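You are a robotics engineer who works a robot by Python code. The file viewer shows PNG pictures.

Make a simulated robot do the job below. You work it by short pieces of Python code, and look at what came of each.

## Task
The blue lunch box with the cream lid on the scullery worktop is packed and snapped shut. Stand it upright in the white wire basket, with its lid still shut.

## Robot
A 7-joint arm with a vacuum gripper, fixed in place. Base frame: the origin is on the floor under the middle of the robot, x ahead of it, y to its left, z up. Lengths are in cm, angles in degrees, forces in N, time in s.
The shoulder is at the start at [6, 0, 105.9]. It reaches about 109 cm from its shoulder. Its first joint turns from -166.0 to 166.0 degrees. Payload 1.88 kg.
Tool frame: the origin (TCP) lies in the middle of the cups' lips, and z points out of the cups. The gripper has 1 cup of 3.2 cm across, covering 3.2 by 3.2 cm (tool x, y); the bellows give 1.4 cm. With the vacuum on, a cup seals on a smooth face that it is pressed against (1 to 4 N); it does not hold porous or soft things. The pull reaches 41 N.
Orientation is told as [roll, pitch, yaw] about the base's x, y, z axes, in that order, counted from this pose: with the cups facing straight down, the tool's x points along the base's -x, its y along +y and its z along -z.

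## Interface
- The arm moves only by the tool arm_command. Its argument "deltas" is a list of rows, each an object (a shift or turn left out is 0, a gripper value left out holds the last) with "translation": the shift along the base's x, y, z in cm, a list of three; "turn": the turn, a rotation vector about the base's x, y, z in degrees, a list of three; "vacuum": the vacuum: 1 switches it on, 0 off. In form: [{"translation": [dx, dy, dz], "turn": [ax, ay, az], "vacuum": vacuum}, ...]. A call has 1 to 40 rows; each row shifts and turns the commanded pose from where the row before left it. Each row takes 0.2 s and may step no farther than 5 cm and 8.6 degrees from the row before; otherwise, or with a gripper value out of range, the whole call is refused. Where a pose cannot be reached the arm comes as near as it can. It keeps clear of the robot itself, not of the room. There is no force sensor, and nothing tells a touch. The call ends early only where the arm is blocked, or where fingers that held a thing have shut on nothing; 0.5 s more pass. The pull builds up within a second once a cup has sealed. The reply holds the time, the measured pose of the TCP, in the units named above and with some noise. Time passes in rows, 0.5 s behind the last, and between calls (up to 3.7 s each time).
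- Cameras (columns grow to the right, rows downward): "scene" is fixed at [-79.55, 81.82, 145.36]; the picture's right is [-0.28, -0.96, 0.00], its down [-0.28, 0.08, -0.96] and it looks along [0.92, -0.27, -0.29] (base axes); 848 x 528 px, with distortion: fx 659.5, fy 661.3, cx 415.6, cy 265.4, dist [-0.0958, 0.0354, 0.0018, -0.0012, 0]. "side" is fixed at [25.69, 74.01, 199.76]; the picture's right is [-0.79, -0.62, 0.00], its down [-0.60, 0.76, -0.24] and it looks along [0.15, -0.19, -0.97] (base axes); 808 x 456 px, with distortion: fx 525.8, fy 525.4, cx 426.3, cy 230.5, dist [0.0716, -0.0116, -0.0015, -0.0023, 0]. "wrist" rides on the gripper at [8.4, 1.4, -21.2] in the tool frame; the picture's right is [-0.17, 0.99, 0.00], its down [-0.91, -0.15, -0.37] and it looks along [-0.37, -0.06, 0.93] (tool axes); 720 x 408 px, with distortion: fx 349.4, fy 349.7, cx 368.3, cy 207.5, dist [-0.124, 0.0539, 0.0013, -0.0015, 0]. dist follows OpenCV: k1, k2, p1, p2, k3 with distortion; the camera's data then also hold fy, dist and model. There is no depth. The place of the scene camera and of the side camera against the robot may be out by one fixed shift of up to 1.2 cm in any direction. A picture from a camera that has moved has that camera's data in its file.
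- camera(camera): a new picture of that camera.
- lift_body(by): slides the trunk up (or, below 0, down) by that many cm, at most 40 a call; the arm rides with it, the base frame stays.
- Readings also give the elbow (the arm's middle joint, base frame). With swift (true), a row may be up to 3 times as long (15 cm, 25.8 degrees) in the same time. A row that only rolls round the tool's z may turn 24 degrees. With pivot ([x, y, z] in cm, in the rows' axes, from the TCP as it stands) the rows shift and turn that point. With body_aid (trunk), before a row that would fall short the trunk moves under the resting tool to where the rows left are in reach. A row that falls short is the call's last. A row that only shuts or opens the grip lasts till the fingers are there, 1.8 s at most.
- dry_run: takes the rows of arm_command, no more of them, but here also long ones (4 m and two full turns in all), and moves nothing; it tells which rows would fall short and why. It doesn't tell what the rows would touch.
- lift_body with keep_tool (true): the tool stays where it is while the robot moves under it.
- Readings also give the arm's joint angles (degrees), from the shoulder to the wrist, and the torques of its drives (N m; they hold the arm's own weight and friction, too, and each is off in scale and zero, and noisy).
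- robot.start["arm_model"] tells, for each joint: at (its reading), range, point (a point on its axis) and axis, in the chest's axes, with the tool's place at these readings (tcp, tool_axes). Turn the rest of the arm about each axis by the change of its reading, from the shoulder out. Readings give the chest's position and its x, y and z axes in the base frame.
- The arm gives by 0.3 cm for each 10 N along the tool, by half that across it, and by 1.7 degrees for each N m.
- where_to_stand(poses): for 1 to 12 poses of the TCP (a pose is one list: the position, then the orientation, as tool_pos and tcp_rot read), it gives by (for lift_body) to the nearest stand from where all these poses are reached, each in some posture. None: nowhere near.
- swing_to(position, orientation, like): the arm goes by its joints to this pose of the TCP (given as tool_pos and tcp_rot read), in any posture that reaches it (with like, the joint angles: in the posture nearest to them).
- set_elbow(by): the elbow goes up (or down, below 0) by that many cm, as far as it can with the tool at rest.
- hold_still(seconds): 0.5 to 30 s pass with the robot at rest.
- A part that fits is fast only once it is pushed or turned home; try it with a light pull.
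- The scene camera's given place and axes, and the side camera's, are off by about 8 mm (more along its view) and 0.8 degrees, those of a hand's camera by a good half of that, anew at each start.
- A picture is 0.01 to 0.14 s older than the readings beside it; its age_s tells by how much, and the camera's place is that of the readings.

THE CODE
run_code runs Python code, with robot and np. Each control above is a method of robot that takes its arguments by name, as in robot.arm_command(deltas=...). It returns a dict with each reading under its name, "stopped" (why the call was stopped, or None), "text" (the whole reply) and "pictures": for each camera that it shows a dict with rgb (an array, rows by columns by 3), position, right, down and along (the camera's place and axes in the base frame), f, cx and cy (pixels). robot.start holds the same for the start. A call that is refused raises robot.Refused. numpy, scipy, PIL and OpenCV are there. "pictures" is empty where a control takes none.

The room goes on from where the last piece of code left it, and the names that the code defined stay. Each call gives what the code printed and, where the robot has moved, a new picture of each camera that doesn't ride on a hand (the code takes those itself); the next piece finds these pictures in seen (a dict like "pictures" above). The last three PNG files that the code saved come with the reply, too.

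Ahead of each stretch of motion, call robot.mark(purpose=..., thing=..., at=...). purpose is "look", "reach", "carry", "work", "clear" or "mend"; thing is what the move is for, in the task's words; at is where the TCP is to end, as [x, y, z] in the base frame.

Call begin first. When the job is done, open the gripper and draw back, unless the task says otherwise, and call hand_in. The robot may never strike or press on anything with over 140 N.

Request:
begin()

```text
The code runs in /workdir/runs/start0.
t: 0.0
tool_pos: [33.06, 20.98, 127.97]
tcp_rot: [-0.1, 0.0, 0.0]
joint angles: [-37.7, -7.9, -1.4, 85.5, -47.3, 130.6, -9.6]
joint torques: [0.38, -5.35, -10.82, -11.11, 0.11, -0.01, -0.21]
elbow: [4.49, -1.22, 145.66]
trunk travel left (down, up): [-50.2, 8.8]
chest position: [0.03, 0.16, 105.77]
chest axes: [[1.0, 0.0, 0.0001], [0.0, 1.0, -0.0006], [-0.0001, 0.0006, 1.0]]
at 0 s; pictures: scene, side
```

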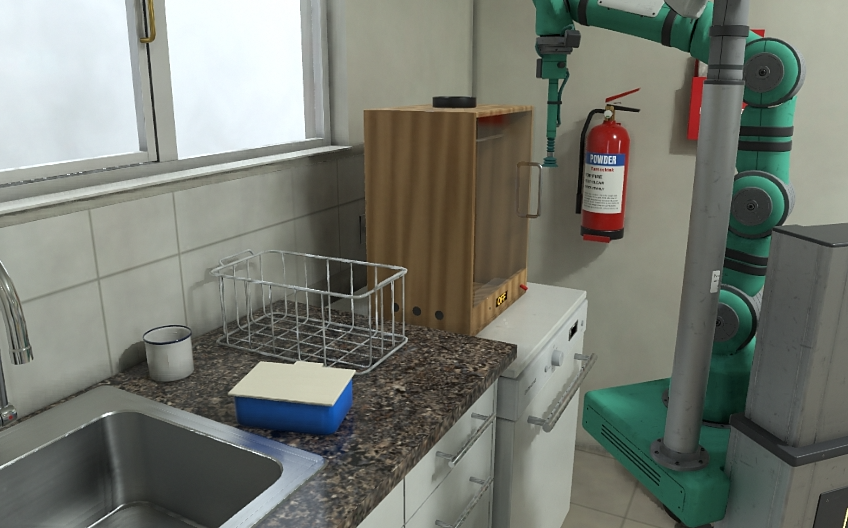

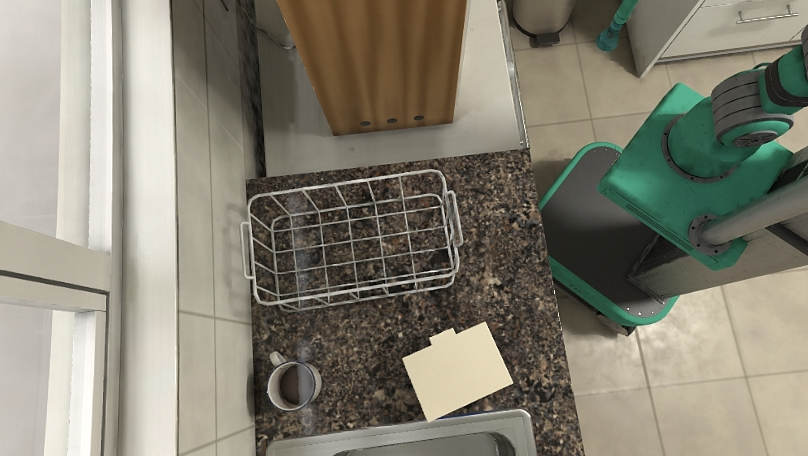

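```python
import numpy as np, cv2
from PIL import Image
s=robot.start
for k,v in s.items():
    if k!='pictures': print(k,':',v)
for k,p in s['pictures'].items():
    print(k,{a:b for a,b in p.items() if a!='rgb'})
w=robot.camera(camera='wrist')
p=w['pictures']['wrist']
print({a:b for a,b in p.items() if a!='rgb'})
Image.fromarray(p['rgb']).save('wrist0.png')
def crop(img,box,sc,name):
    im=Image.fromarray(img).crop(box); im=im.resize((im.width*sc,im.height*sc),Image.BICUBIC); im.save(name)
S0=s['pictures']['scene'];D0=s['pictures']['side']
crop(S0['rgb'],(200,230,440,450),5,'sc.png')
crop(D0['rgb'],(230,150,550,450),4,'sd.png')
```

```text
stopped : None
text : t: 0.0
tool_pos: [33.06, 20.98, 127.97]
tcp_rot: [-0.1, 0.0, 0.0]
joint angles: [-37.7, -7.9, -1.4, 85.5, -47.3, 130.6, -9.6]
joint torques: [0.38, -5.35, -10.82, -11.11, 0.11, -0.01, -0.21]
elbow: [4.49, -1.22, 145.66]
trunk travel left (down, up): [-50.2, 8.8]
chest position: [0.03, 0.16, 105.77]
chest axes: [[1.0, 0.0, 0.0001], [0.0, 1.0, -0.0006], [-0.0001, 0.0006, 1.0]]
t : 0.0
tool_pos : [33.06, 20.98, 127.97]
tcp_rot : [-0.1, 0.0, 0.0]
joint angles : [-37.7, -7.9, -1.4, 85.5, -47.3, 130.6, -9.6]
joint torques : [0.38, -5.35, -10.82, -11.11, 0.11, -0.01, -0.21]
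elbow : [4.49, -1.22, 145.66]
trunk travel left (down, up) : [-50.2, 8.8]
chest position : [0.03, 0.16, 105.77]
chest axes : [[1.0, 0.0, 0.0001], [0.0, 1.0, -0.0006], [-0.0001, 0.0006, 1.0]]
arm_model : {'at': [-37.71, -7.95, -1.38, 85.51, -47.34, 130.61, -9.63], 'range': [[-164.0, 164.0], [-84.0, 118.0], [-26.0, 95.0], [2.0, 147.0], [-164.0, 164.0], [-164.0, 164.0], [-172.0, 172.0]], 'point': [[6.01, -0.05, -17.24], [6.01, -0.06, 0.06], [3.84, -1.75, 19.69], [4.39, -1.34, 39.9], [13.05, 5.35, 46.66], [33.03, 20.79, 52.88], [33.03, 20.8, 45.88]], 'axis': [[-0.0001, 0.0006, -1.0], [-0.6117, 0.7911, 0.0005], [-0.6117, 0.7911, 0.0005], [-0.6117, 0.7911, 0.0005], [0.7683, 0.5938, 0.239], [0.1456, 0.8546, -0.4985], [0.0, 0.002, -1.0]], 'slides': [False, False, False, False, False, False, False], 'tcp': [33.03, 20.85, 22.28], 'tool_axes': [[-1.0, 0.0008, 0.0], [0.0008, 1.0, 0.002], [0.0, 0.002, -1.0]]}
scene {'position': array([-79.55,  81.82, 145.36]), 'right': array([-0.2802, -0.9599,  0.    ]), 'down': array([-0.2779,  0.0811, -0.9572]), 'along': array([ 0.9188, -0.2683, -0.2895]), 'f': 659.5, 'cx': 415.6, 'cy': 265.4, 'fy': 661.3, 'dist': array([-0.0958,  0.0354,  0.0018, -0.0012,  0.    ]), 'model': 'radial', 'age_s': 0.041}
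wrist {'position': array([ 24.65,  22.27, 149.17]), 'right': array([1.655e-01, 9.862e-01, 4.000e-04]), 'down': array([ 0.915 , -0.1538,  0.373 ]), 'along': array([ 0.3679, -0.0614, -0.9278]), 'f': 349.4, 'cx': 368.3, 'cy': 207.5, 'fy': 349.7, 'dist': array([-0.124 ,  0.0539,  0.0013, -0.0015,  0.    ]), 'model': 'radial', 'age_s': 0.049}
side {'position': array([ 25.69,  74.01, 199.76]), 'right': array([-0.7865, -0.6176,  0.    ]), 'down': array([-0.6001,  0.7641, -0.2366]), 'along': array([ 0.1461, -0.1861, -0.9716]), 'f': 525.8, 'cx': 426.3, 'cy': 230.5, 'fy': 525.4, 'dist': array([ 0.0716, -0.0116, -0.0015, -0.0023,  0.    ]), 'model': 'radial', 'age_s': 0.05}
{'position': array([ 24.65,  22.27, 149.17]), 'right': array([1.655e-01, 9.862e-01, 4.000e-04]), 'down': array([ 0.915 , -0.1538,  0.373 ]), 'along': array([ 0.3679, -0.0614, -0.9278]), 'f': 349.4, 'cx': 368.3, 'cy': 207.5, 'fy': 349.7, 'dist': array([-0.124 ,  0.0539,  0.0013, -0.0015,  0.    ]), 'model': 'radial', 'age_s': 0.049}
at 0 s; pictures: wrist0.png, sc.png, sd.png
```

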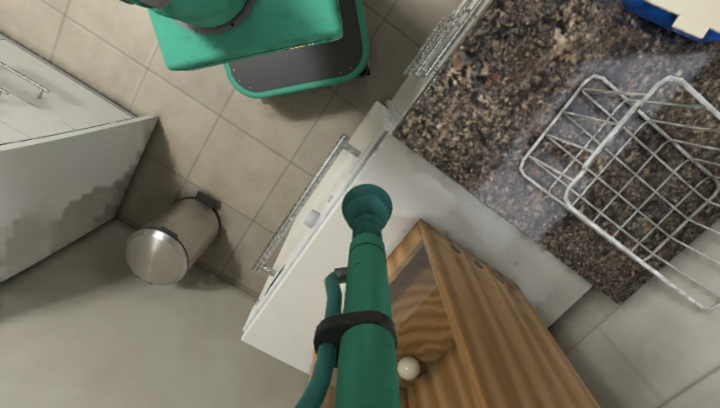

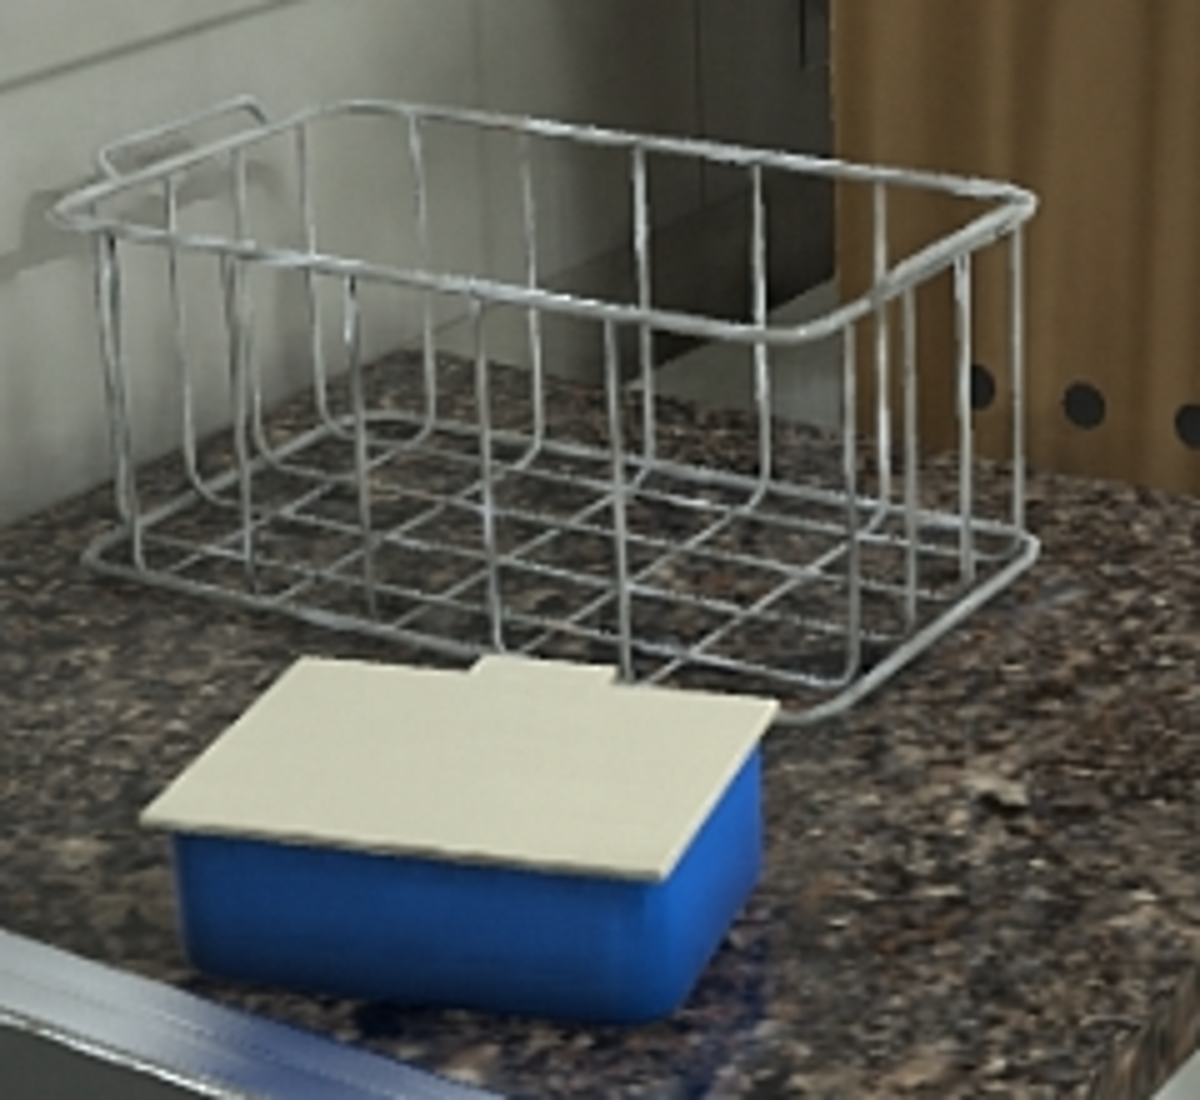

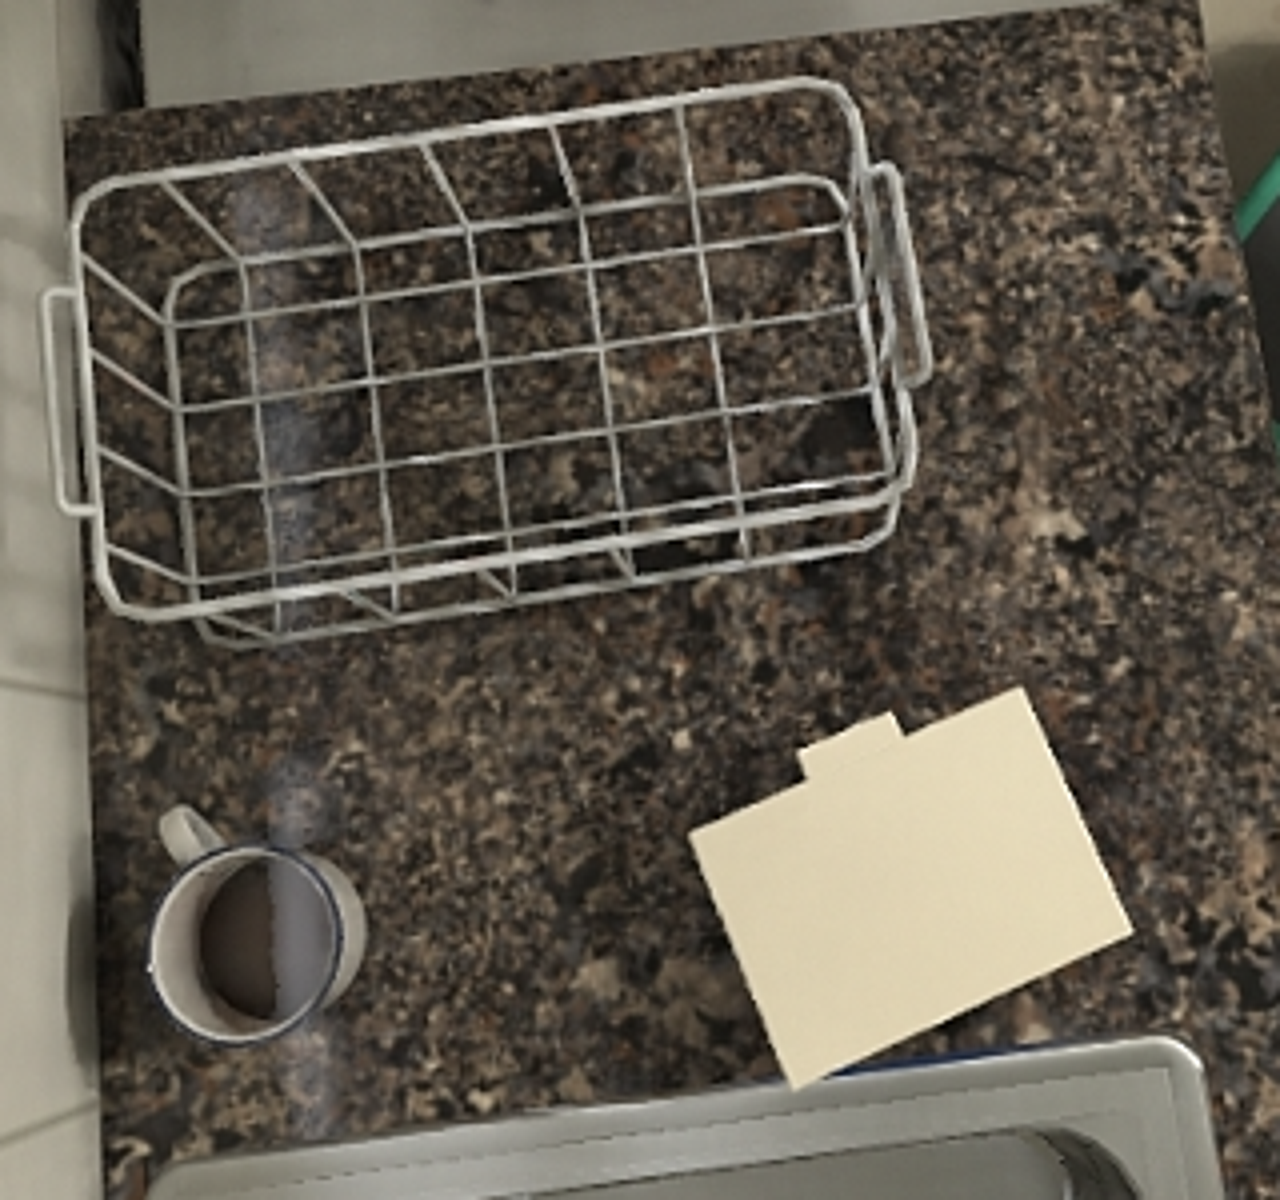

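```python
W0=p
def KD(c): return np.array([[c['f'],0,c['cx']],[0,c['fy'],c['cy']],[0,0,1.]]),np.array(c['dist'],float)
def Rm(c): return np.array([c['right'],c['down'],c['along']],float)
def ray(c,uv):
    K,D=KD(c)
    n=cv2.undistortPointsIter(np.array([[uv]],float),K,D,None,None,(3,100,1e-9))[0,0]
    d=Rm(c).T@np.array([n[0],n[1],1.]); return np.array(c['position'],float),d/np.linalg.norm(d)
def proj(c,P):
    K,D=KD(c); P=np.atleast_2d(np.array(P,float))
    q=(P-c['position'])@Rm(c).T
    return cv2.projectPoints(q,np.zeros(3),np.zeros(3),K,D)[0][:,0]
def tri(obs):
    A=np.zeros((3,3));b=np.zeros(3);rs=[]
    for c,uv in obs:
        o,d=ray(c,uv);M=np.eye(3)-np.outer(d,d);A+=M;b+=M@o;rs.append((o,M))
    P=np.linalg.solve(A,b);return P,[round(float(np.linalg.norm(M@(P-o))),2) for o,M in rs]
def onz(c,uv,z):
    o,d=ray(c,uv);return o+d*(z-o[2])/d[2]
sc=lambda x,y:(200+x/5-.5,230+y/5-.5)
sd=lambda x,y:(230+x/4-.5,150+y/4-.5)
np.set_printoptions(precision=2,suppress=True)
pairs={'A':((302,657),(689,835)),'B':((779,701),(1020,686)),'C':((663,872),(1132,931)),'D':((140,817),(795,1090)),'t1':((484,655),(798,750)),'t2':((617,666),(890,711))}
L={}
for k,(a,b) in pairs.items():
    L[k],e=tri([(S0,sc(*a)),(D0,sd(*b))]);print(k,L[k],e)
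for a,b in ['AB','BC','CD','DA']: print(a,b,np.linalg.norm(L[a]-L[b]),np.degrees(np.arctan2(*(L[b]-L[a])[[1,0]])))
bp={'f1':((413,112),(163,178)),'f2':((525,125),(291,160)),'f3':((638,141),(422,141)),'f4':((757,158),(552,120)),'f5':((880,175),(679,99)),
'b1':((428,430),(242,262)),'b2':((535,450),(356,246)),'b3':((648,470),(468,229)),'b4':((763,492),(581,211)),'b5':((884,513),(692,192))}
for k,(a,b) in bp.items():
    L[k],e=tri([(S0,sc(*a)),(D0,sd(*b))]);print(k,L[k],e)
crop(W0['rgb'],(480,0,720,320),4,'w.png')
```

```text
A [29.48 77.66 95.89] [0.86, 0.86]
B [21.28 62.23 96.06] [0.82, 0.82]
C [10.36 68.07 96.13] [0.78, 0.78]
D [18.42 83.46 96.  ] [0.83, 0.83]
t1 [27.85 71.39 95.95] [0.92, 0.92]
t2 [25.5  67.11 96.06] [0.84, 0.84]
A B 17.473317682431247 -117.98391828679047
B C 12.380418012899128 151.88172476331997
C D 17.377873891253927 62.35896529712927
D A 12.48485555485585 -27.679443924998917
f1 [ 67.29  69.48 105.  ] [1.12, 1.12]
f2 [ 63.16  65.02 105.17] [0.98, 0.98]
f3 [ 58.96  60.56 105.27] [1.01, 1.01]
f4 [ 54.83  56.03 105.33] [1.04, 1.04]
f5 [ 50.79  51.53 105.4 ] [1.04, 1.04]
b1 [67.63 69.56 89.44] [1.2, 1.2]
b2 [63.38 65.09 89.6 ] [1.18, 1.18]
b3 [59.22 60.57 89.73] [1.11, 1.11]
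b4 [55.05 56.06 89.83] [1.15, 1.15]
b5 [50.98 51.5  89.96] [1.13, 1.13]
at 0 s; pictures: w.png
```

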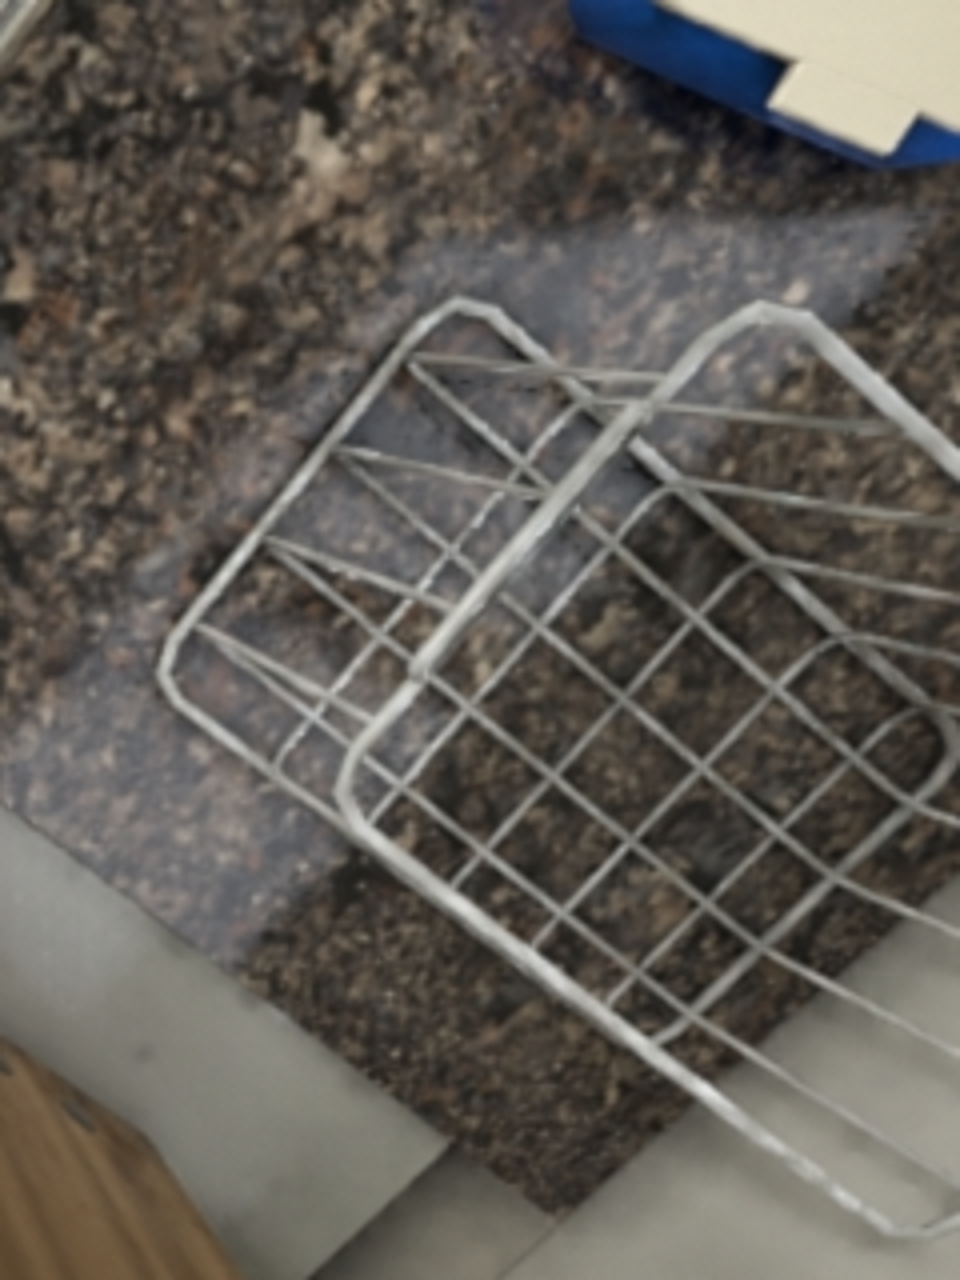

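```python
T0=np.array(s['tool_pos'])
for c in (S0,D0,W0): print(proj(c,T0), proj(c,T0+[0,0,10]))
crop(S0['rgb'],(510,80,590,180),10,'a.png')
crop(D0['rgb'],(580,0,660,70),12,'b.png')
crop(W0['rgb'],(320,170,420,260),10,'c.png')
```

```text
[[556.3  162.54]] [[559.11 109.16]]
[[604.37  45.48]] [[629.91   0.92]]
[[370.   207.28]] [[371.2  302.54]]
at 0 s; pictures: a.png, b.png, c.png
```

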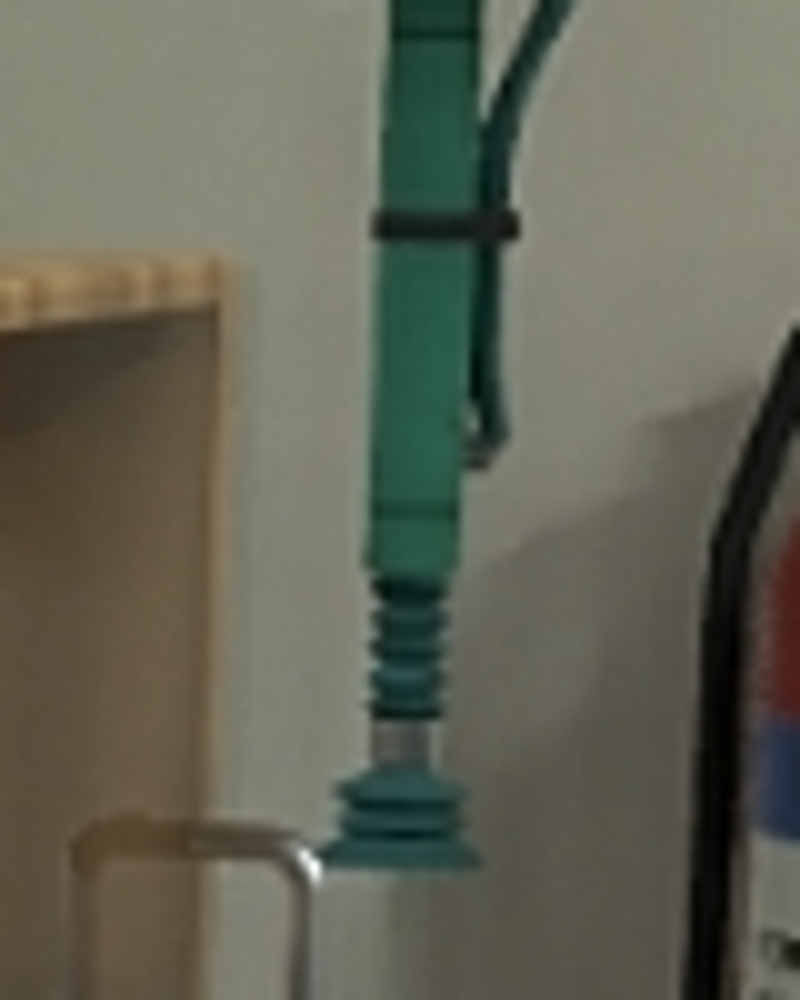

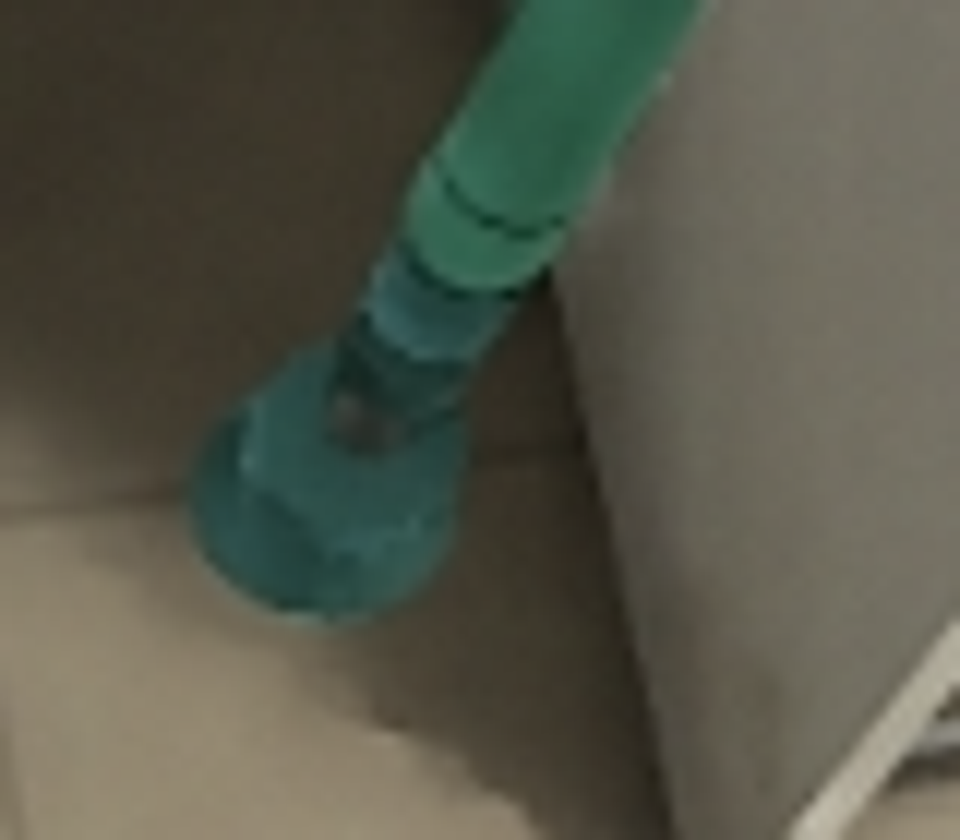

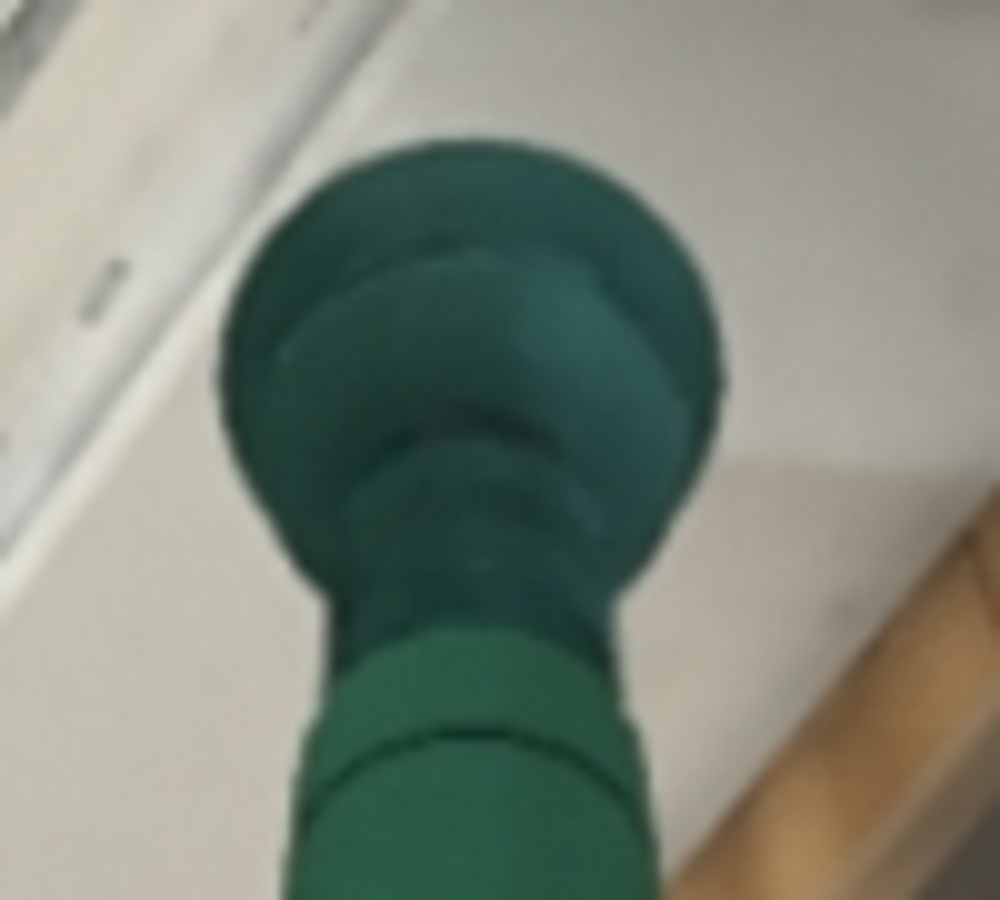

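```python
from scipy.optimize import least_squares
from scipy.spatial.transform import Rotation as Rot
wr=lambda x,y:(480+x/4-.5,y/4-.5)
OBS=[] # (camname, camdict, pointname, uv, sigma)
for k,(a,b) in {**pairs,**{k:v for k,v in bp.items() if k[0]=='f'}}.items():
    OBS+= [('scene',S0,k,sc(*a),.7),('side',D0,k,sd(*b),.7)]
gs={5:[(701,247),(714,330),(727,411),(738,495)],4:[(590,265),(602,349),(612,432),(623,517)],3:[(476,283),(486,366),(496,450),(507,536)],2:[(363,299),(373,383),(382,467),(391,553)],1:[(250,316),(258,400),(266,485),(274,572)]}
gw={5:[(315,715),(384,636),(455,553),(525,468)],4:[(400,787),(470,710),(540,627),(610,542)],3:[(484,855),(555,776),(625,697),(695,615)],2:[(564,913),(634,840),(704,765),(775,688)],1:[(637,972),(707,902),(778,830),(855,755)]}
for i in gs:
    for j in range(4):
        OBS+=[('side',D0,f'g{i}{j}',sd(*gs[i][j]),.7),('wrist',W0,f'g{i}{j}',wr(*gw[i][j]),.7)]
OBS+=[('wrist',W0,'t1',wr(890,155),.8),('wrist',W0,'t2',wr(768,103),.8)]
OBS+=[('wrist',W0,'k1',wr(556,1214),1),('side',D0,'k1',sd(65,120),1),('scene',S0,'k1',sc(405,345),1.5)]
OBS+=[('wrist',W0,'k2',(392,135),2),('side',D0,'k2',(529.5,148),1.5),('scene',S0,'k2',(517,345),1.5)]
KNOWN={'T0':T0}
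OBS+=[('scene',S0,'T0',(549.4,165.8),.6),('side',D0,'T0',(606.3,41.2),.7),('wrist',W0,'T0',(366.7,206.0),1.)]
def corr(c,x):
    R=Rm(c);c2=dict(c);R2=Rot.from_rotvec(np.radians(x[3:])).as_matrix()@R
    c2['position']=np.array(c['position'])+R.T@x[:3];c2['right'],c2['down'],c2['along']=R2;return c2
CN=['scene','side','wrist']
def BA(level):
    names=sorted({o[2] for o in OBS}-set(KNOWN))
    P0=np.array([tri([(o[1],o[3]) for o in OBS if o[2]==n])[0] for n in names])
    def res(x):
        X=x[:18].reshape(3,6);P=dict(zip(names,x[18:].reshape(-1,3)));P.update(KNOWN);r=[];cache={}
        for cn,c,n,uv,sg in OBS:
            if id(c) not in cache: cache[id(c)]=corr(c,X[CN.index(cn)])
            r+=list((proj(cache[id(c)],P[n])[0]-uv)/sg)
        r+=list(X[0]/[.8,.8,1.1,.5,.5,.5])+list(X[1]/[.8,.8,1.1,.5,.5,.5])+list(X[2]/[.3,.3,.4,.3,.3,.3])
        for grp in level:
            z=np.array([P[n][2] for n in grp]);r+=list((z-z.mean())/.08)
        return np.array(r)
    so=least_squares(res,np.r_[np.zeros(18),P0.ravel()],loss='soft_l1')
    cov=np.linalg.inv(so.jac.T@so.jac);sg=np.sqrt(np.diag(cov))
    return so.x[:18].reshape(3,6),dict(zip(names,so.x[18:].reshape(-1,3))),dict(zip(names,sg[18:].reshape(-1,3))),so
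LEVEL=[list('ABCD')+['t1','t2'],[f'f{i}' for i in range(1,6)],[f'g{i}{j}' for i in range(1,6) for j in range(4)],['k1','k2']]
X,P,SG,so=BA(LEVEL)
print(X,np.sqrt(np.mean(so.fun**2)))
for n in P: print(n,P[n],SG[n])
lc=np.mean([P[n] for n in 'ABCD'],0);bc=np.mean([P[n] for n in P if n[0]=='g'],0)
print(lc,bc)
v=P['A']-P['B']+P['D']-P['C'];print(np.degrees(np.arctan2(v[1],v[0])))
v=sum(P[f'g1{j}']-P[f'g5{j}'] for j in range(4));print(np.degrees(np.arctan2(v[1],v[0])))
Sc=corr(S0,X[0]);Dc=corr(D0,X[1]);Wc=corr(W0,X[2])
print('cab bottom front', tri([(Sc,(472,335)),(Dc,(453,123))]))
print('cab top front', tri([(Sc,(476,113)),(Wc,(470,408))]))
```

```text
[[ 0.37 -0.09  0.03 -0.27 -0.38 -0.18]
 [ 0.09  0.43  0.07  0.13  0.17  0.14]
 [ 0.12  0.09 -0.08 -0.04 -0.22 -0.15]] 0.3157728256029343
A [29.11 77.37 96.79] [0.31 0.4  0.34]
B [20.96 62.06 96.79] [0.27 0.31 0.33]
C [10.15 67.88 96.8 ] [0.31 0.35 0.34]
D [18.2  83.16 96.81] [0.33 0.44 0.34]
f1 [ 66.4   69.17 106.1 ] [0.4  0.38 0.31]
f2 [ 62.41  64.77 106.11] [0.37 0.35 0.31]
f3 [ 58.29  60.34 106.11] [0.33 0.31 0.31]
f4 [ 54.22  55.83 106.11] [0.3  0.29 0.3 ]
f5 [ 50.23  51.36 106.11] [0.28 0.26 0.3 ]
g10 [64.34 71.14 91.06] [0.42 0.41 0.4 ]
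g11 [60.98 74.28 91.06] [0.41 0.42 0.4 ]
g12 [57.65 77.35 91.05] [0.4  0.44 0.4 ]
g13 [54.29 80.48 91.06] [0.39 0.46 0.4 ]
g20 [60.28 66.79 91.07] [0.39 0.37 0.4 ]
g21 [56.89 69.92 91.07] [0.37 0.39 0.4 ]
g22 [53.56 72.99 91.07] [0.36 0.41 0.4 ]
g23 [50.24 76.02 91.04] [0.36 0.43 0.4 ]
g30 [56.29 62.34 91.06] [0.36 0.34 0.4 ]
g31 [52.85 65.53 91.07] [0.34 0.36 0.4 ]
g32 [49.49 68.62 91.06] [0.33 0.37 0.4 ]
g33 [46.09 71.63 91.04] [0.34 0.4  0.4 ]
g40 [52.12 57.85 91.06] [0.32 0.31 0.4 ]
g41 [48.77 61.01 91.07] [0.33 0.33 0.4 ]
g42 [45.42 64.12 91.06] [0.3  0.34 0.4 ]
g43 [42.05 67.17 91.04] [0.3  0.36 0.4 ]
g50 [47.98 53.51 91.08] [0.29 0.28 0.4 ]
g51 [44.68 56.63 91.08] [0.29 0.3  0.4 ]
g52 [41.39 59.69 91.09] [0.28 0.33 0.4 ]
g53 [38.13 62.75 91.08] [0.28 0.33 0.4 ]
k1 [79.5  69.14 90.49] [0.56 0.44 0.43]
k2 [35.67 24.89 90.49] [0.3  0.27 0.43]
t1 [27.5  71.21 96.82] [0.28 0.36 0.34]
t2 [25.13 66.85 96.79] [0.27 0.33 0.34]
[19.61 72.62 96.8 ] [51.17 66.99 91.06]
62.10201728137366
47.35678369427982
cab bottom front (array([53.6 , 28.3 , 85.87]), [0.5, 0.5])
cab top front (array([ 47.54,  27.93, 135.22]), [3.0, 3.0])
at 0 s; pictures: none, as the robot has not moved
```

```python
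rows=[{'translation':list(np.array([19.6,72.6,103])-T0)},{'translation':[0,0,-7]},{'translation':[0,0,21]},{'translation':[31.6,-5.6,0],'turn':[0,0,-14.7]},{'translation':[0,0,-20]}]
print(robot.dry_run(deltas=rows)['text'])
print(robot.where_to_stand(poses=[[19.6,72.6,96,0,0,0],[19.6,72.6,117,0,0,0],[51.2,67,117,0,0,-14.7],[51.2,67,96.5,0,0,-14.7]])['text'])
def bez(C,n=400):
    from math import comb
    C=np.array(C,float);t=np.linspace(0,1,n)[:,None];m=len(C)-1
    return sum(comb(m,i)*t**i*(1-t)**(m-i)*C[i] for i in range(m+1))
def timed(path,n,ramp=.3):
    sl=np.r_[0,np.cumsum(np.linalg.norm(np.diff(path,axis=0),axis=1))]
    t=(np.arange(n)+.5)/n;v=np.sin(np.pi/2*np.clip(np.minimum(t,1-t)/ramp,0,1))**1.5
    u=np.r_[0,np.cumsum(v)]/v.sum()*sl[-1]
    return np.stack([np.interp(u,sl,path[:,i]) for i in range(3)],1)
pre=np.array([19.6,72.6,102.5])
pts=timed(bez([T0,[26,47,122],[19.6,72.6,117],pre]),20)
rows1=[{'translation':[float(a) for a in d]} for d in np.diff(pts,axis=0)]
print(pts,np.linalg.norm(np.diff(pts,axis=0),axis=1))
print(robot.dry_run(deltas=rows1)['text'])
```

```text
would fall short: row 3, 4, 5 (row 3: the arm is stretched; short by 14.7 cm and 0.0 degrees; no clear posture reaches the last pose from here; it does with the tool turned by [29.0, -8.0, 0.0] degrees about the base axes; with body_aid the robot looks for a place from which the rows are in reach)
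by: None
[[ 33.06  20.98 127.97]
 [ 33.01  21.17 127.93]
 [ 32.75  22.12 127.71]
 [ 32.24  24.03 127.27]
 [ 31.47  26.86 126.63]
 [ 30.52  30.43 125.81]
 [ 29.47  34.39 124.89]
 [ 28.41  38.4  123.92]
 [ 27.36  42.39 122.9 ]
 [ 26.32  46.38 121.81]
 [ 25.29  50.33 120.62]
 [ 24.27  54.25 119.3 ]
 [ 23.28  58.11 117.8 ]
 [ 22.32  61.86 116.04]
 [ 21.41  65.44 113.93]
 [ 20.6   68.64 111.33]
 [ 20.01  70.96 108.42]
 [ 19.71  72.16 105.69]
 [ 19.62  72.54 103.71]
 [ 19.6   72.6  102.7 ]
 [ 19.6   72.6  102.5 ]] [0.2  1.01 2.02 3.01 3.78 4.2  4.26 4.26 4.26 4.26 4.26 4.26 4.26 4.25
 4.2  3.77 3.   2.02 1.01 0.2 ]
would fall short: row 15, 16 (row 15: the arm is stretched; short by 0.7 cm and 0.0 degrees; the last pose is in reach with the trunk moved by 5.0 cm; with body_aid the robot looks for a place from which the rows are in reach)
at 0 s; pictures: scene, side
```

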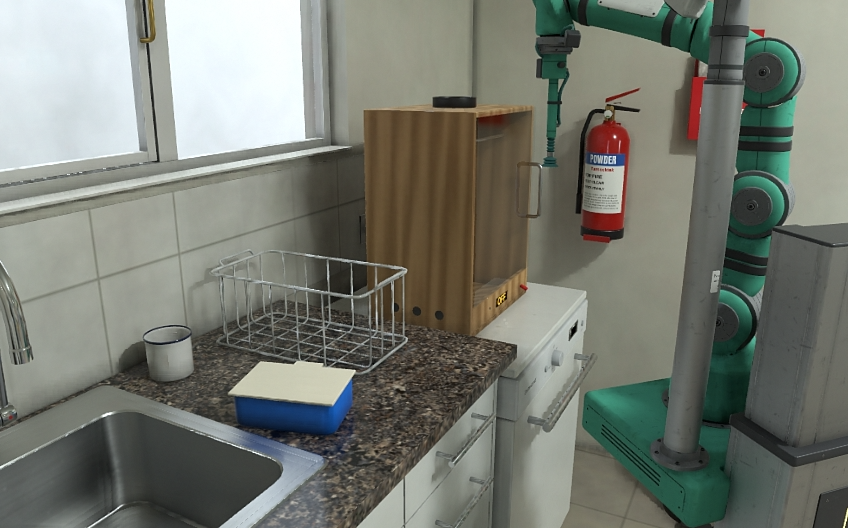

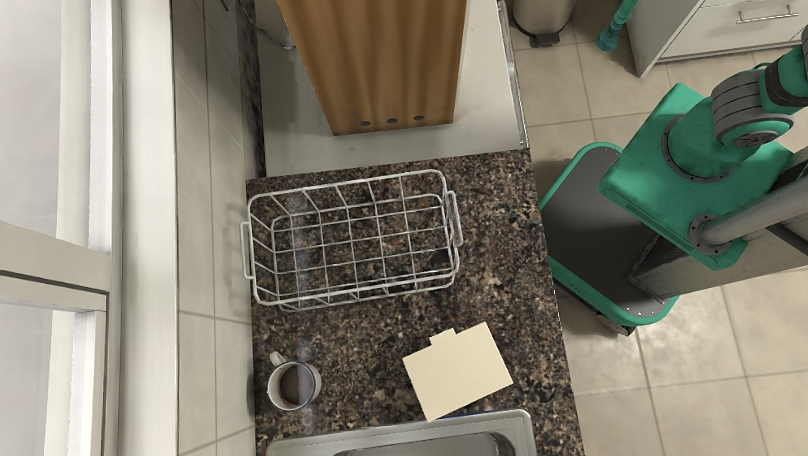

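```python
am=s['arm_model']
def FK(q,chest,full=False):
    pts=[np.array(a,float) for a in am['point']];ax=[np.array(a,float)/np.linalg.norm(a) for a in am['axis']]
    R=np.eye(3);t=np.zeros(3);J=[];A=[]
    for i in range(7):
        J.append(R@pts[i]+t+chest);A.append(R@ax[i])
        Ri=Rot.from_rotvec(ax[i]*np.radians(q[i]-am['at'][i])).as_matrix()
        t=t+R@(pts[i]-Ri@pts[i]);R=R@Ri
    out=(R@np.array(am['tcp'])+t+chest,R@np.array(am['tool_axes']).T)
    return out+(np.array(J),np.array(A)) if full else out
pp=np.array(am['point']);ls=[np.linalg.norm(pp[2]-pp[1]),np.linalg.norm(pp[3]-pp[2]),np.linalg.norm(pp[5]-pp[3])];print(ls,sum(ls))
best=max((np.linalg.norm(FK([0,0,a,b,0,0,0],np.zeros(3),True)[2][5]-pp[1]),a,b) for a in range(-26,30,2) for b in range(2,40,2));print(best)
for z in (97,100,104,108,110,112,114,115,116,118): print(z,[round(float(np.sqrt(best[0]**2-(z+30.6-h)**2)),1) for h in (105.8,114.5)])
ang=np.radians(47.36);U=np.array([np.cos(ang),np.sin(ang),0]);V=np.array([-np.sin(ang),np.cos(ang),0])
def uv(Pt): return np.array([(Pt-bc)@U,(Pt-bc)@V])
print('rim',[uv(onz(Dc,sd(*a),106.1)) for a in [(857,130),(908,440),(78,250),(100,550),(422,141),(480,564),(240,602),(740,522),(838,92),(898,487)]])
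print('rim w',[uv(onz(Wc,wr(*a),106.1)) for a in [(380,725),(690,365),(650,1050),(900,415)]])
print('foot',[uv(onz(Dc,sd(*a),90.8)) for a in [(848,235),(888,470),(170,330),(190,580),(520,220),(570,588)]])
print('foot w',[uv(onz(Wc,wr(*a),91)) for a in [(198,626),(268,541),(340,452),(413,362)]])
print('handle',[uv(onz(Dc,sd(*a),107.5)) for a in [(892,175),(925,370),(46,300),(64,505)]])
print('shoulder',uv(np.array([6,0.1,0])),'box',uv(lc))
```

```text
[np.float64(19.821753201974847), np.float64(20.221639399415665), np.float64(38.45083744211561)] 78.49423004350612
(np.float64(78.49252511022327), -12, 18)
97 [75.4, 77.4]
100 [74.5, 76.8]
104 [73.0, 75.9]
108 [71.3, 74.7]
110 [70.4, 74.0]
112 [69.3, 73.3]
114 [68.2, 72.5]
115 [67.7, 72.1]
116 [67.1, 71.6]
118 [65.8, 70.7]
rim [array([-20.14,  -7.08]), array([-19.99,   7.8 ]), array([15.99, -6.91]), array([16.13,  7.  ]), array([-0.05, -9.72]), array([-0.27, 10.3 ]), array([10.31, 10.28]), array([-11.94,  10.28]), array([-19.57,  -9.07]), array([-19.19,   9.84])]
rim w [array([-19.85,  -6.72]), array([-19.77,   7.57]), array([-1.03, -9.83]), array([-12.8,  10.4])]
foot [array([-20.  ,  -6.38]), array([-19.98,   6.56]), array([16.22, -6.83]), array([16.38,  6.51]), array([-2.73, -9.98]), array([-2.75, 10.04])]
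foot w [array([-19.44,  -6.76]), array([-19.34,  -2.18]), array([-19.28,   2.46]), array([-19.21,   7.01])]
handle [array([-21.25,  -4.23]), array([-21.17,   5.02]), array([17.15, -4.35]), array([17.08,  5.03])]
shoulder [-79.81 -12.08] box [-17.25  27.03]
at 0 s; pictures: none, as the robot has not moved
```

```python
def B(u,v,z): q=bc+u*U+v*V;q[2]=z;return q
sh=np.array([6.03,.1,0])
def pose(Pt,yaw,tilt=0):
    r=Pt-sh;r[2]=0;r/=np.linalg.norm(r);ax=np.cross(r,[0,0,1.])
    R=Rot.from_rotvec(ax*np.radians(tilt))*Rot.from_euler('z',yaw,degrees=True)
    return [float(a) for a in list(Pt)+list(R.as_euler('xyz',degrees=True))]
for name,ps in {'grasp':[pose(np.array([19.6,72.6,96.]),0),pose(pre,0)],'over':[pose(B(-9.5,.8,114.5),-14.7)],'over3':[pose(B(-9,.8,115),-14.7,3)],'over4':[pose(B(-8.5,.8,115.5),-14.7,4)],'side':[pose(B(-15,15,115.5),-10)],'down':[pose(B(-6.5,.8,97),-14.7)]}.items():
    print(name,np.round(ps,1),robot.where_to_stand(poses=ps)['text'])
```

```text
grasp [[ 19.6  72.6  96.    0.    0.    0. ]
 [ 19.6  72.6 102.5   0.    0.    0. ]] by: None
over [[ 44.2  60.5 114.5   0.    0.  -14.7]] by: None
over3 [[ 44.5  60.9 115.    2.9  -0.9 -14.7]] by: None
over4 [[ 44.8  61.3 115.5   3.8  -1.2 -14.7]] by: None
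side [[ 30.   66.1 115.5   0.    0.  -10. ]] by: None
down [[ 46.2  62.8  97.    0.    0.  -14.7]] by: None
at 0 s; pictures: scene, side
```

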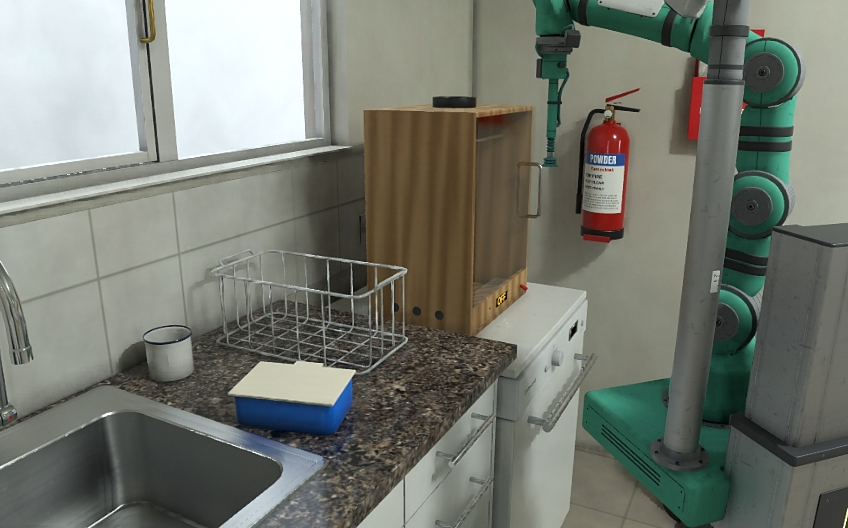

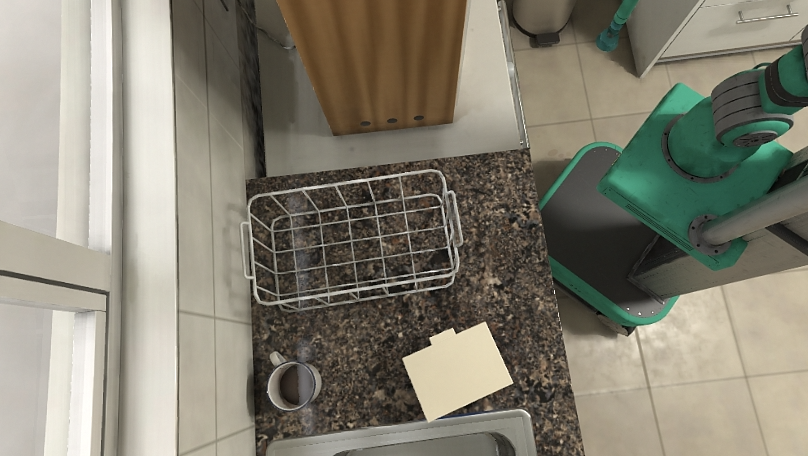

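```python
def Rof(ps): return Rot.from_euler('xyz',ps[3:],degrees=True)
def rows_of(poses):
    out=[]
    for a,b in zip(poses[:-1],poses[1:]):
        out.append({'translation':[float(x) for x in np.array(b[:3])-np.array(a[:3])],'turn':[float(x) for x in np.degrees((Rof(b)*Rof(a).inv()).as_rotvec())]})
    return out
def low(ps,dz=8.7): q=list(ps);q[2]-=dz;return q
def ext(ps,h=114.5):
    w=np.array(ps[:3])+Rof(ps).apply([0,0,30.6]);return round(float(np.linalg.norm(w-[6.03,.1,h])),2)
cur=list(T0)+[0,0,0]
for name,ps in {'level':[pose(B(-15,15,115.5),-10),pose(B(-9.5,.8,114.5),-14.7),pose(B(-6.5,.8,97),-14.7)],
 't3':[pose(B(-15,15,115.5),-10,3),pose(B(-9,.8,115),-14.7,3),pose(B(-6.5,.8,97),-14.7)],
 'far':[pose(B(-15,15,115.5),-10),pose(B(-7,.8,115),-14.7),pose(B(-3,.8,97),-14.7)]}.items():
    ps=[pose(pre,0),pose(np.array([19.6,72.6,96.]),0),pose(np.array([19.6,72.6,104.]),0),pose(np.array([19.6,69,115.]),0)]+ps
    print(name,[ext(a) for a in ps],robot.dry_run(deltas=rows_of([cur]+[low(a) for a in ps]))['text'])
```

```text
level [76.07, 74.74, 76.45, 76.8, 77.01, 77.74, 75.56] every row is in reach
t3 [76.07, 74.74, 76.45, 76.8, 75.53, 76.9, 75.56] every row is in reach
far [76.07, 74.74, 76.45, 76.8, 77.01, 80.2, 78.96] would fall short: row 6, 7 (row 6: the arm is stretched; short by 6.2 cm and 2.0 degrees; the last pose is in reach with the trunk moved by 5.0 cm; with body_aid the robot looks for a place from which the rows are in reach)
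at 0 s; pictures: scene, side
```

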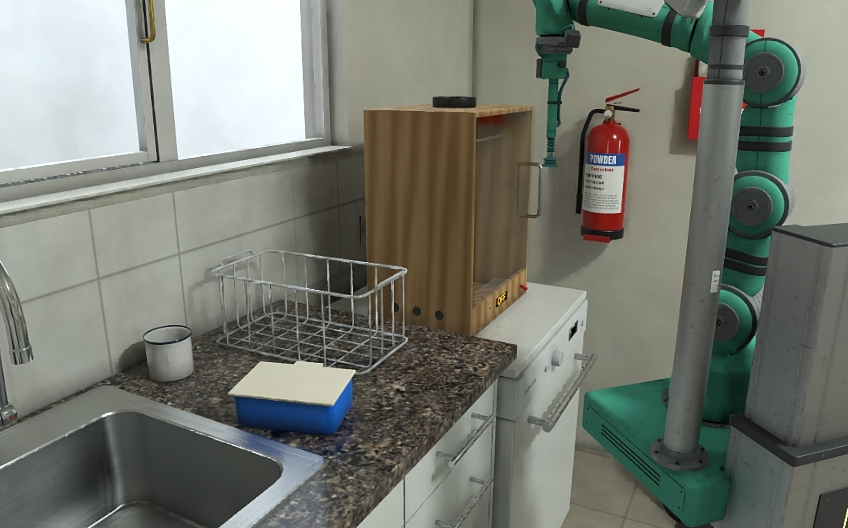

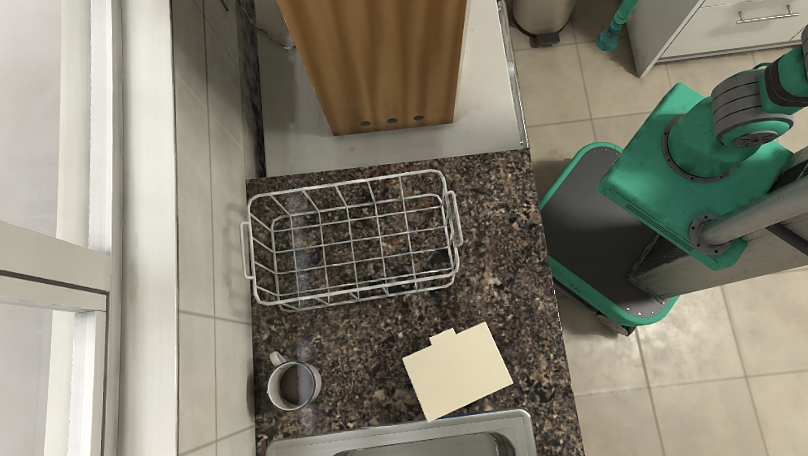

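```python
robot.mark(purpose='reach',thing='blue lunch box with the cream lid',at=[19.6,72.6,96.3])
r=robot.lift_body(by=8.7,keep_tool=True);print(r['text'])
def path_rows(r,ctrl,n,ramp=.3):
    pts=timed(bez([r['tool_pos']]+ctrl),n,ramp)
    return [{'translation':[float(a) for a in d]} for d in np.diff(pts,axis=0)],pts
rows1,pts=path_rows(r,[[26,47,121],[19.6,72.6,114],pre],20)
print([ext(list(a)+[0,0,0]) for a in pts])
d=robot.dry_run(deltas=rows1)['text'];print(d)
if 'every row' in d and r['stopped'] is None:
    r=robot.arm_command(deltas=rows1);print(r['text'])
    W1=robot.camera(camera='wrist')['pictures']['wrist'];r1=r
    crop(W1['rgb'],(0,0,720,408),2,'w1.png')
```

```text
t: 1.8
tool_pos: [32.91, 21.02, 127.85]
tcp_rot: [-0.1, 0.0, -0.1]
joint angles: [-37.7, -12.8, 2.7, 99.0, -36.1, 111.2, 1.6]
joint torques: [0.27, -5.15, -11.48, -12.25, 0.0, 0.09, -0.22]
elbow: [2.66, -2.24, 154.04]
trunk travel left (down, up): [-58.9, 0.1]
chest position: [-0.0, -0.04, 114.35]
chest axes: [[1.0, 0.0, 0.0001], [0.0, 1.0, -0.0006], [-0.0001, 0.0006, 1.0]]
[55.6, 55.61, 55.66, 55.81, 56.16, 56.81, 57.79, 59.03, 60.51, 62.19, 64.04, 66.03, 68.12, 70.26, 72.37, 74.31, 75.7, 76.31, 76.28, 76.11, 76.07]
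every row is in reach
t: 6.8
tool_pos: [19.76, 72.44, 102.94]
tcp_rot: [-0.1, 0.0, -0.1]
joint angles: [-79.2, 55.4, 1.7, 38.0, -31.8, 102.3, 47.4]
joint torques: [0.29, -21.07, -21.18, -12.88, -0.01, 0.1, -0.25]
elbow: [12.46, 34.64, 133.05]
joints allow a turn about the tool's z of: [130.0, -220.0]
trunk travel left (down, up): [-58.9, 0.1]
chest position: [0.05, 0.16, 114.34]
chest axes: [[1.0, 0.0, 0.0001], [0.0, 1.0, -0.0018], [-0.0001, 0.0018, 1.0]]
at 7 s; pictures: scene, side, w1.png
```

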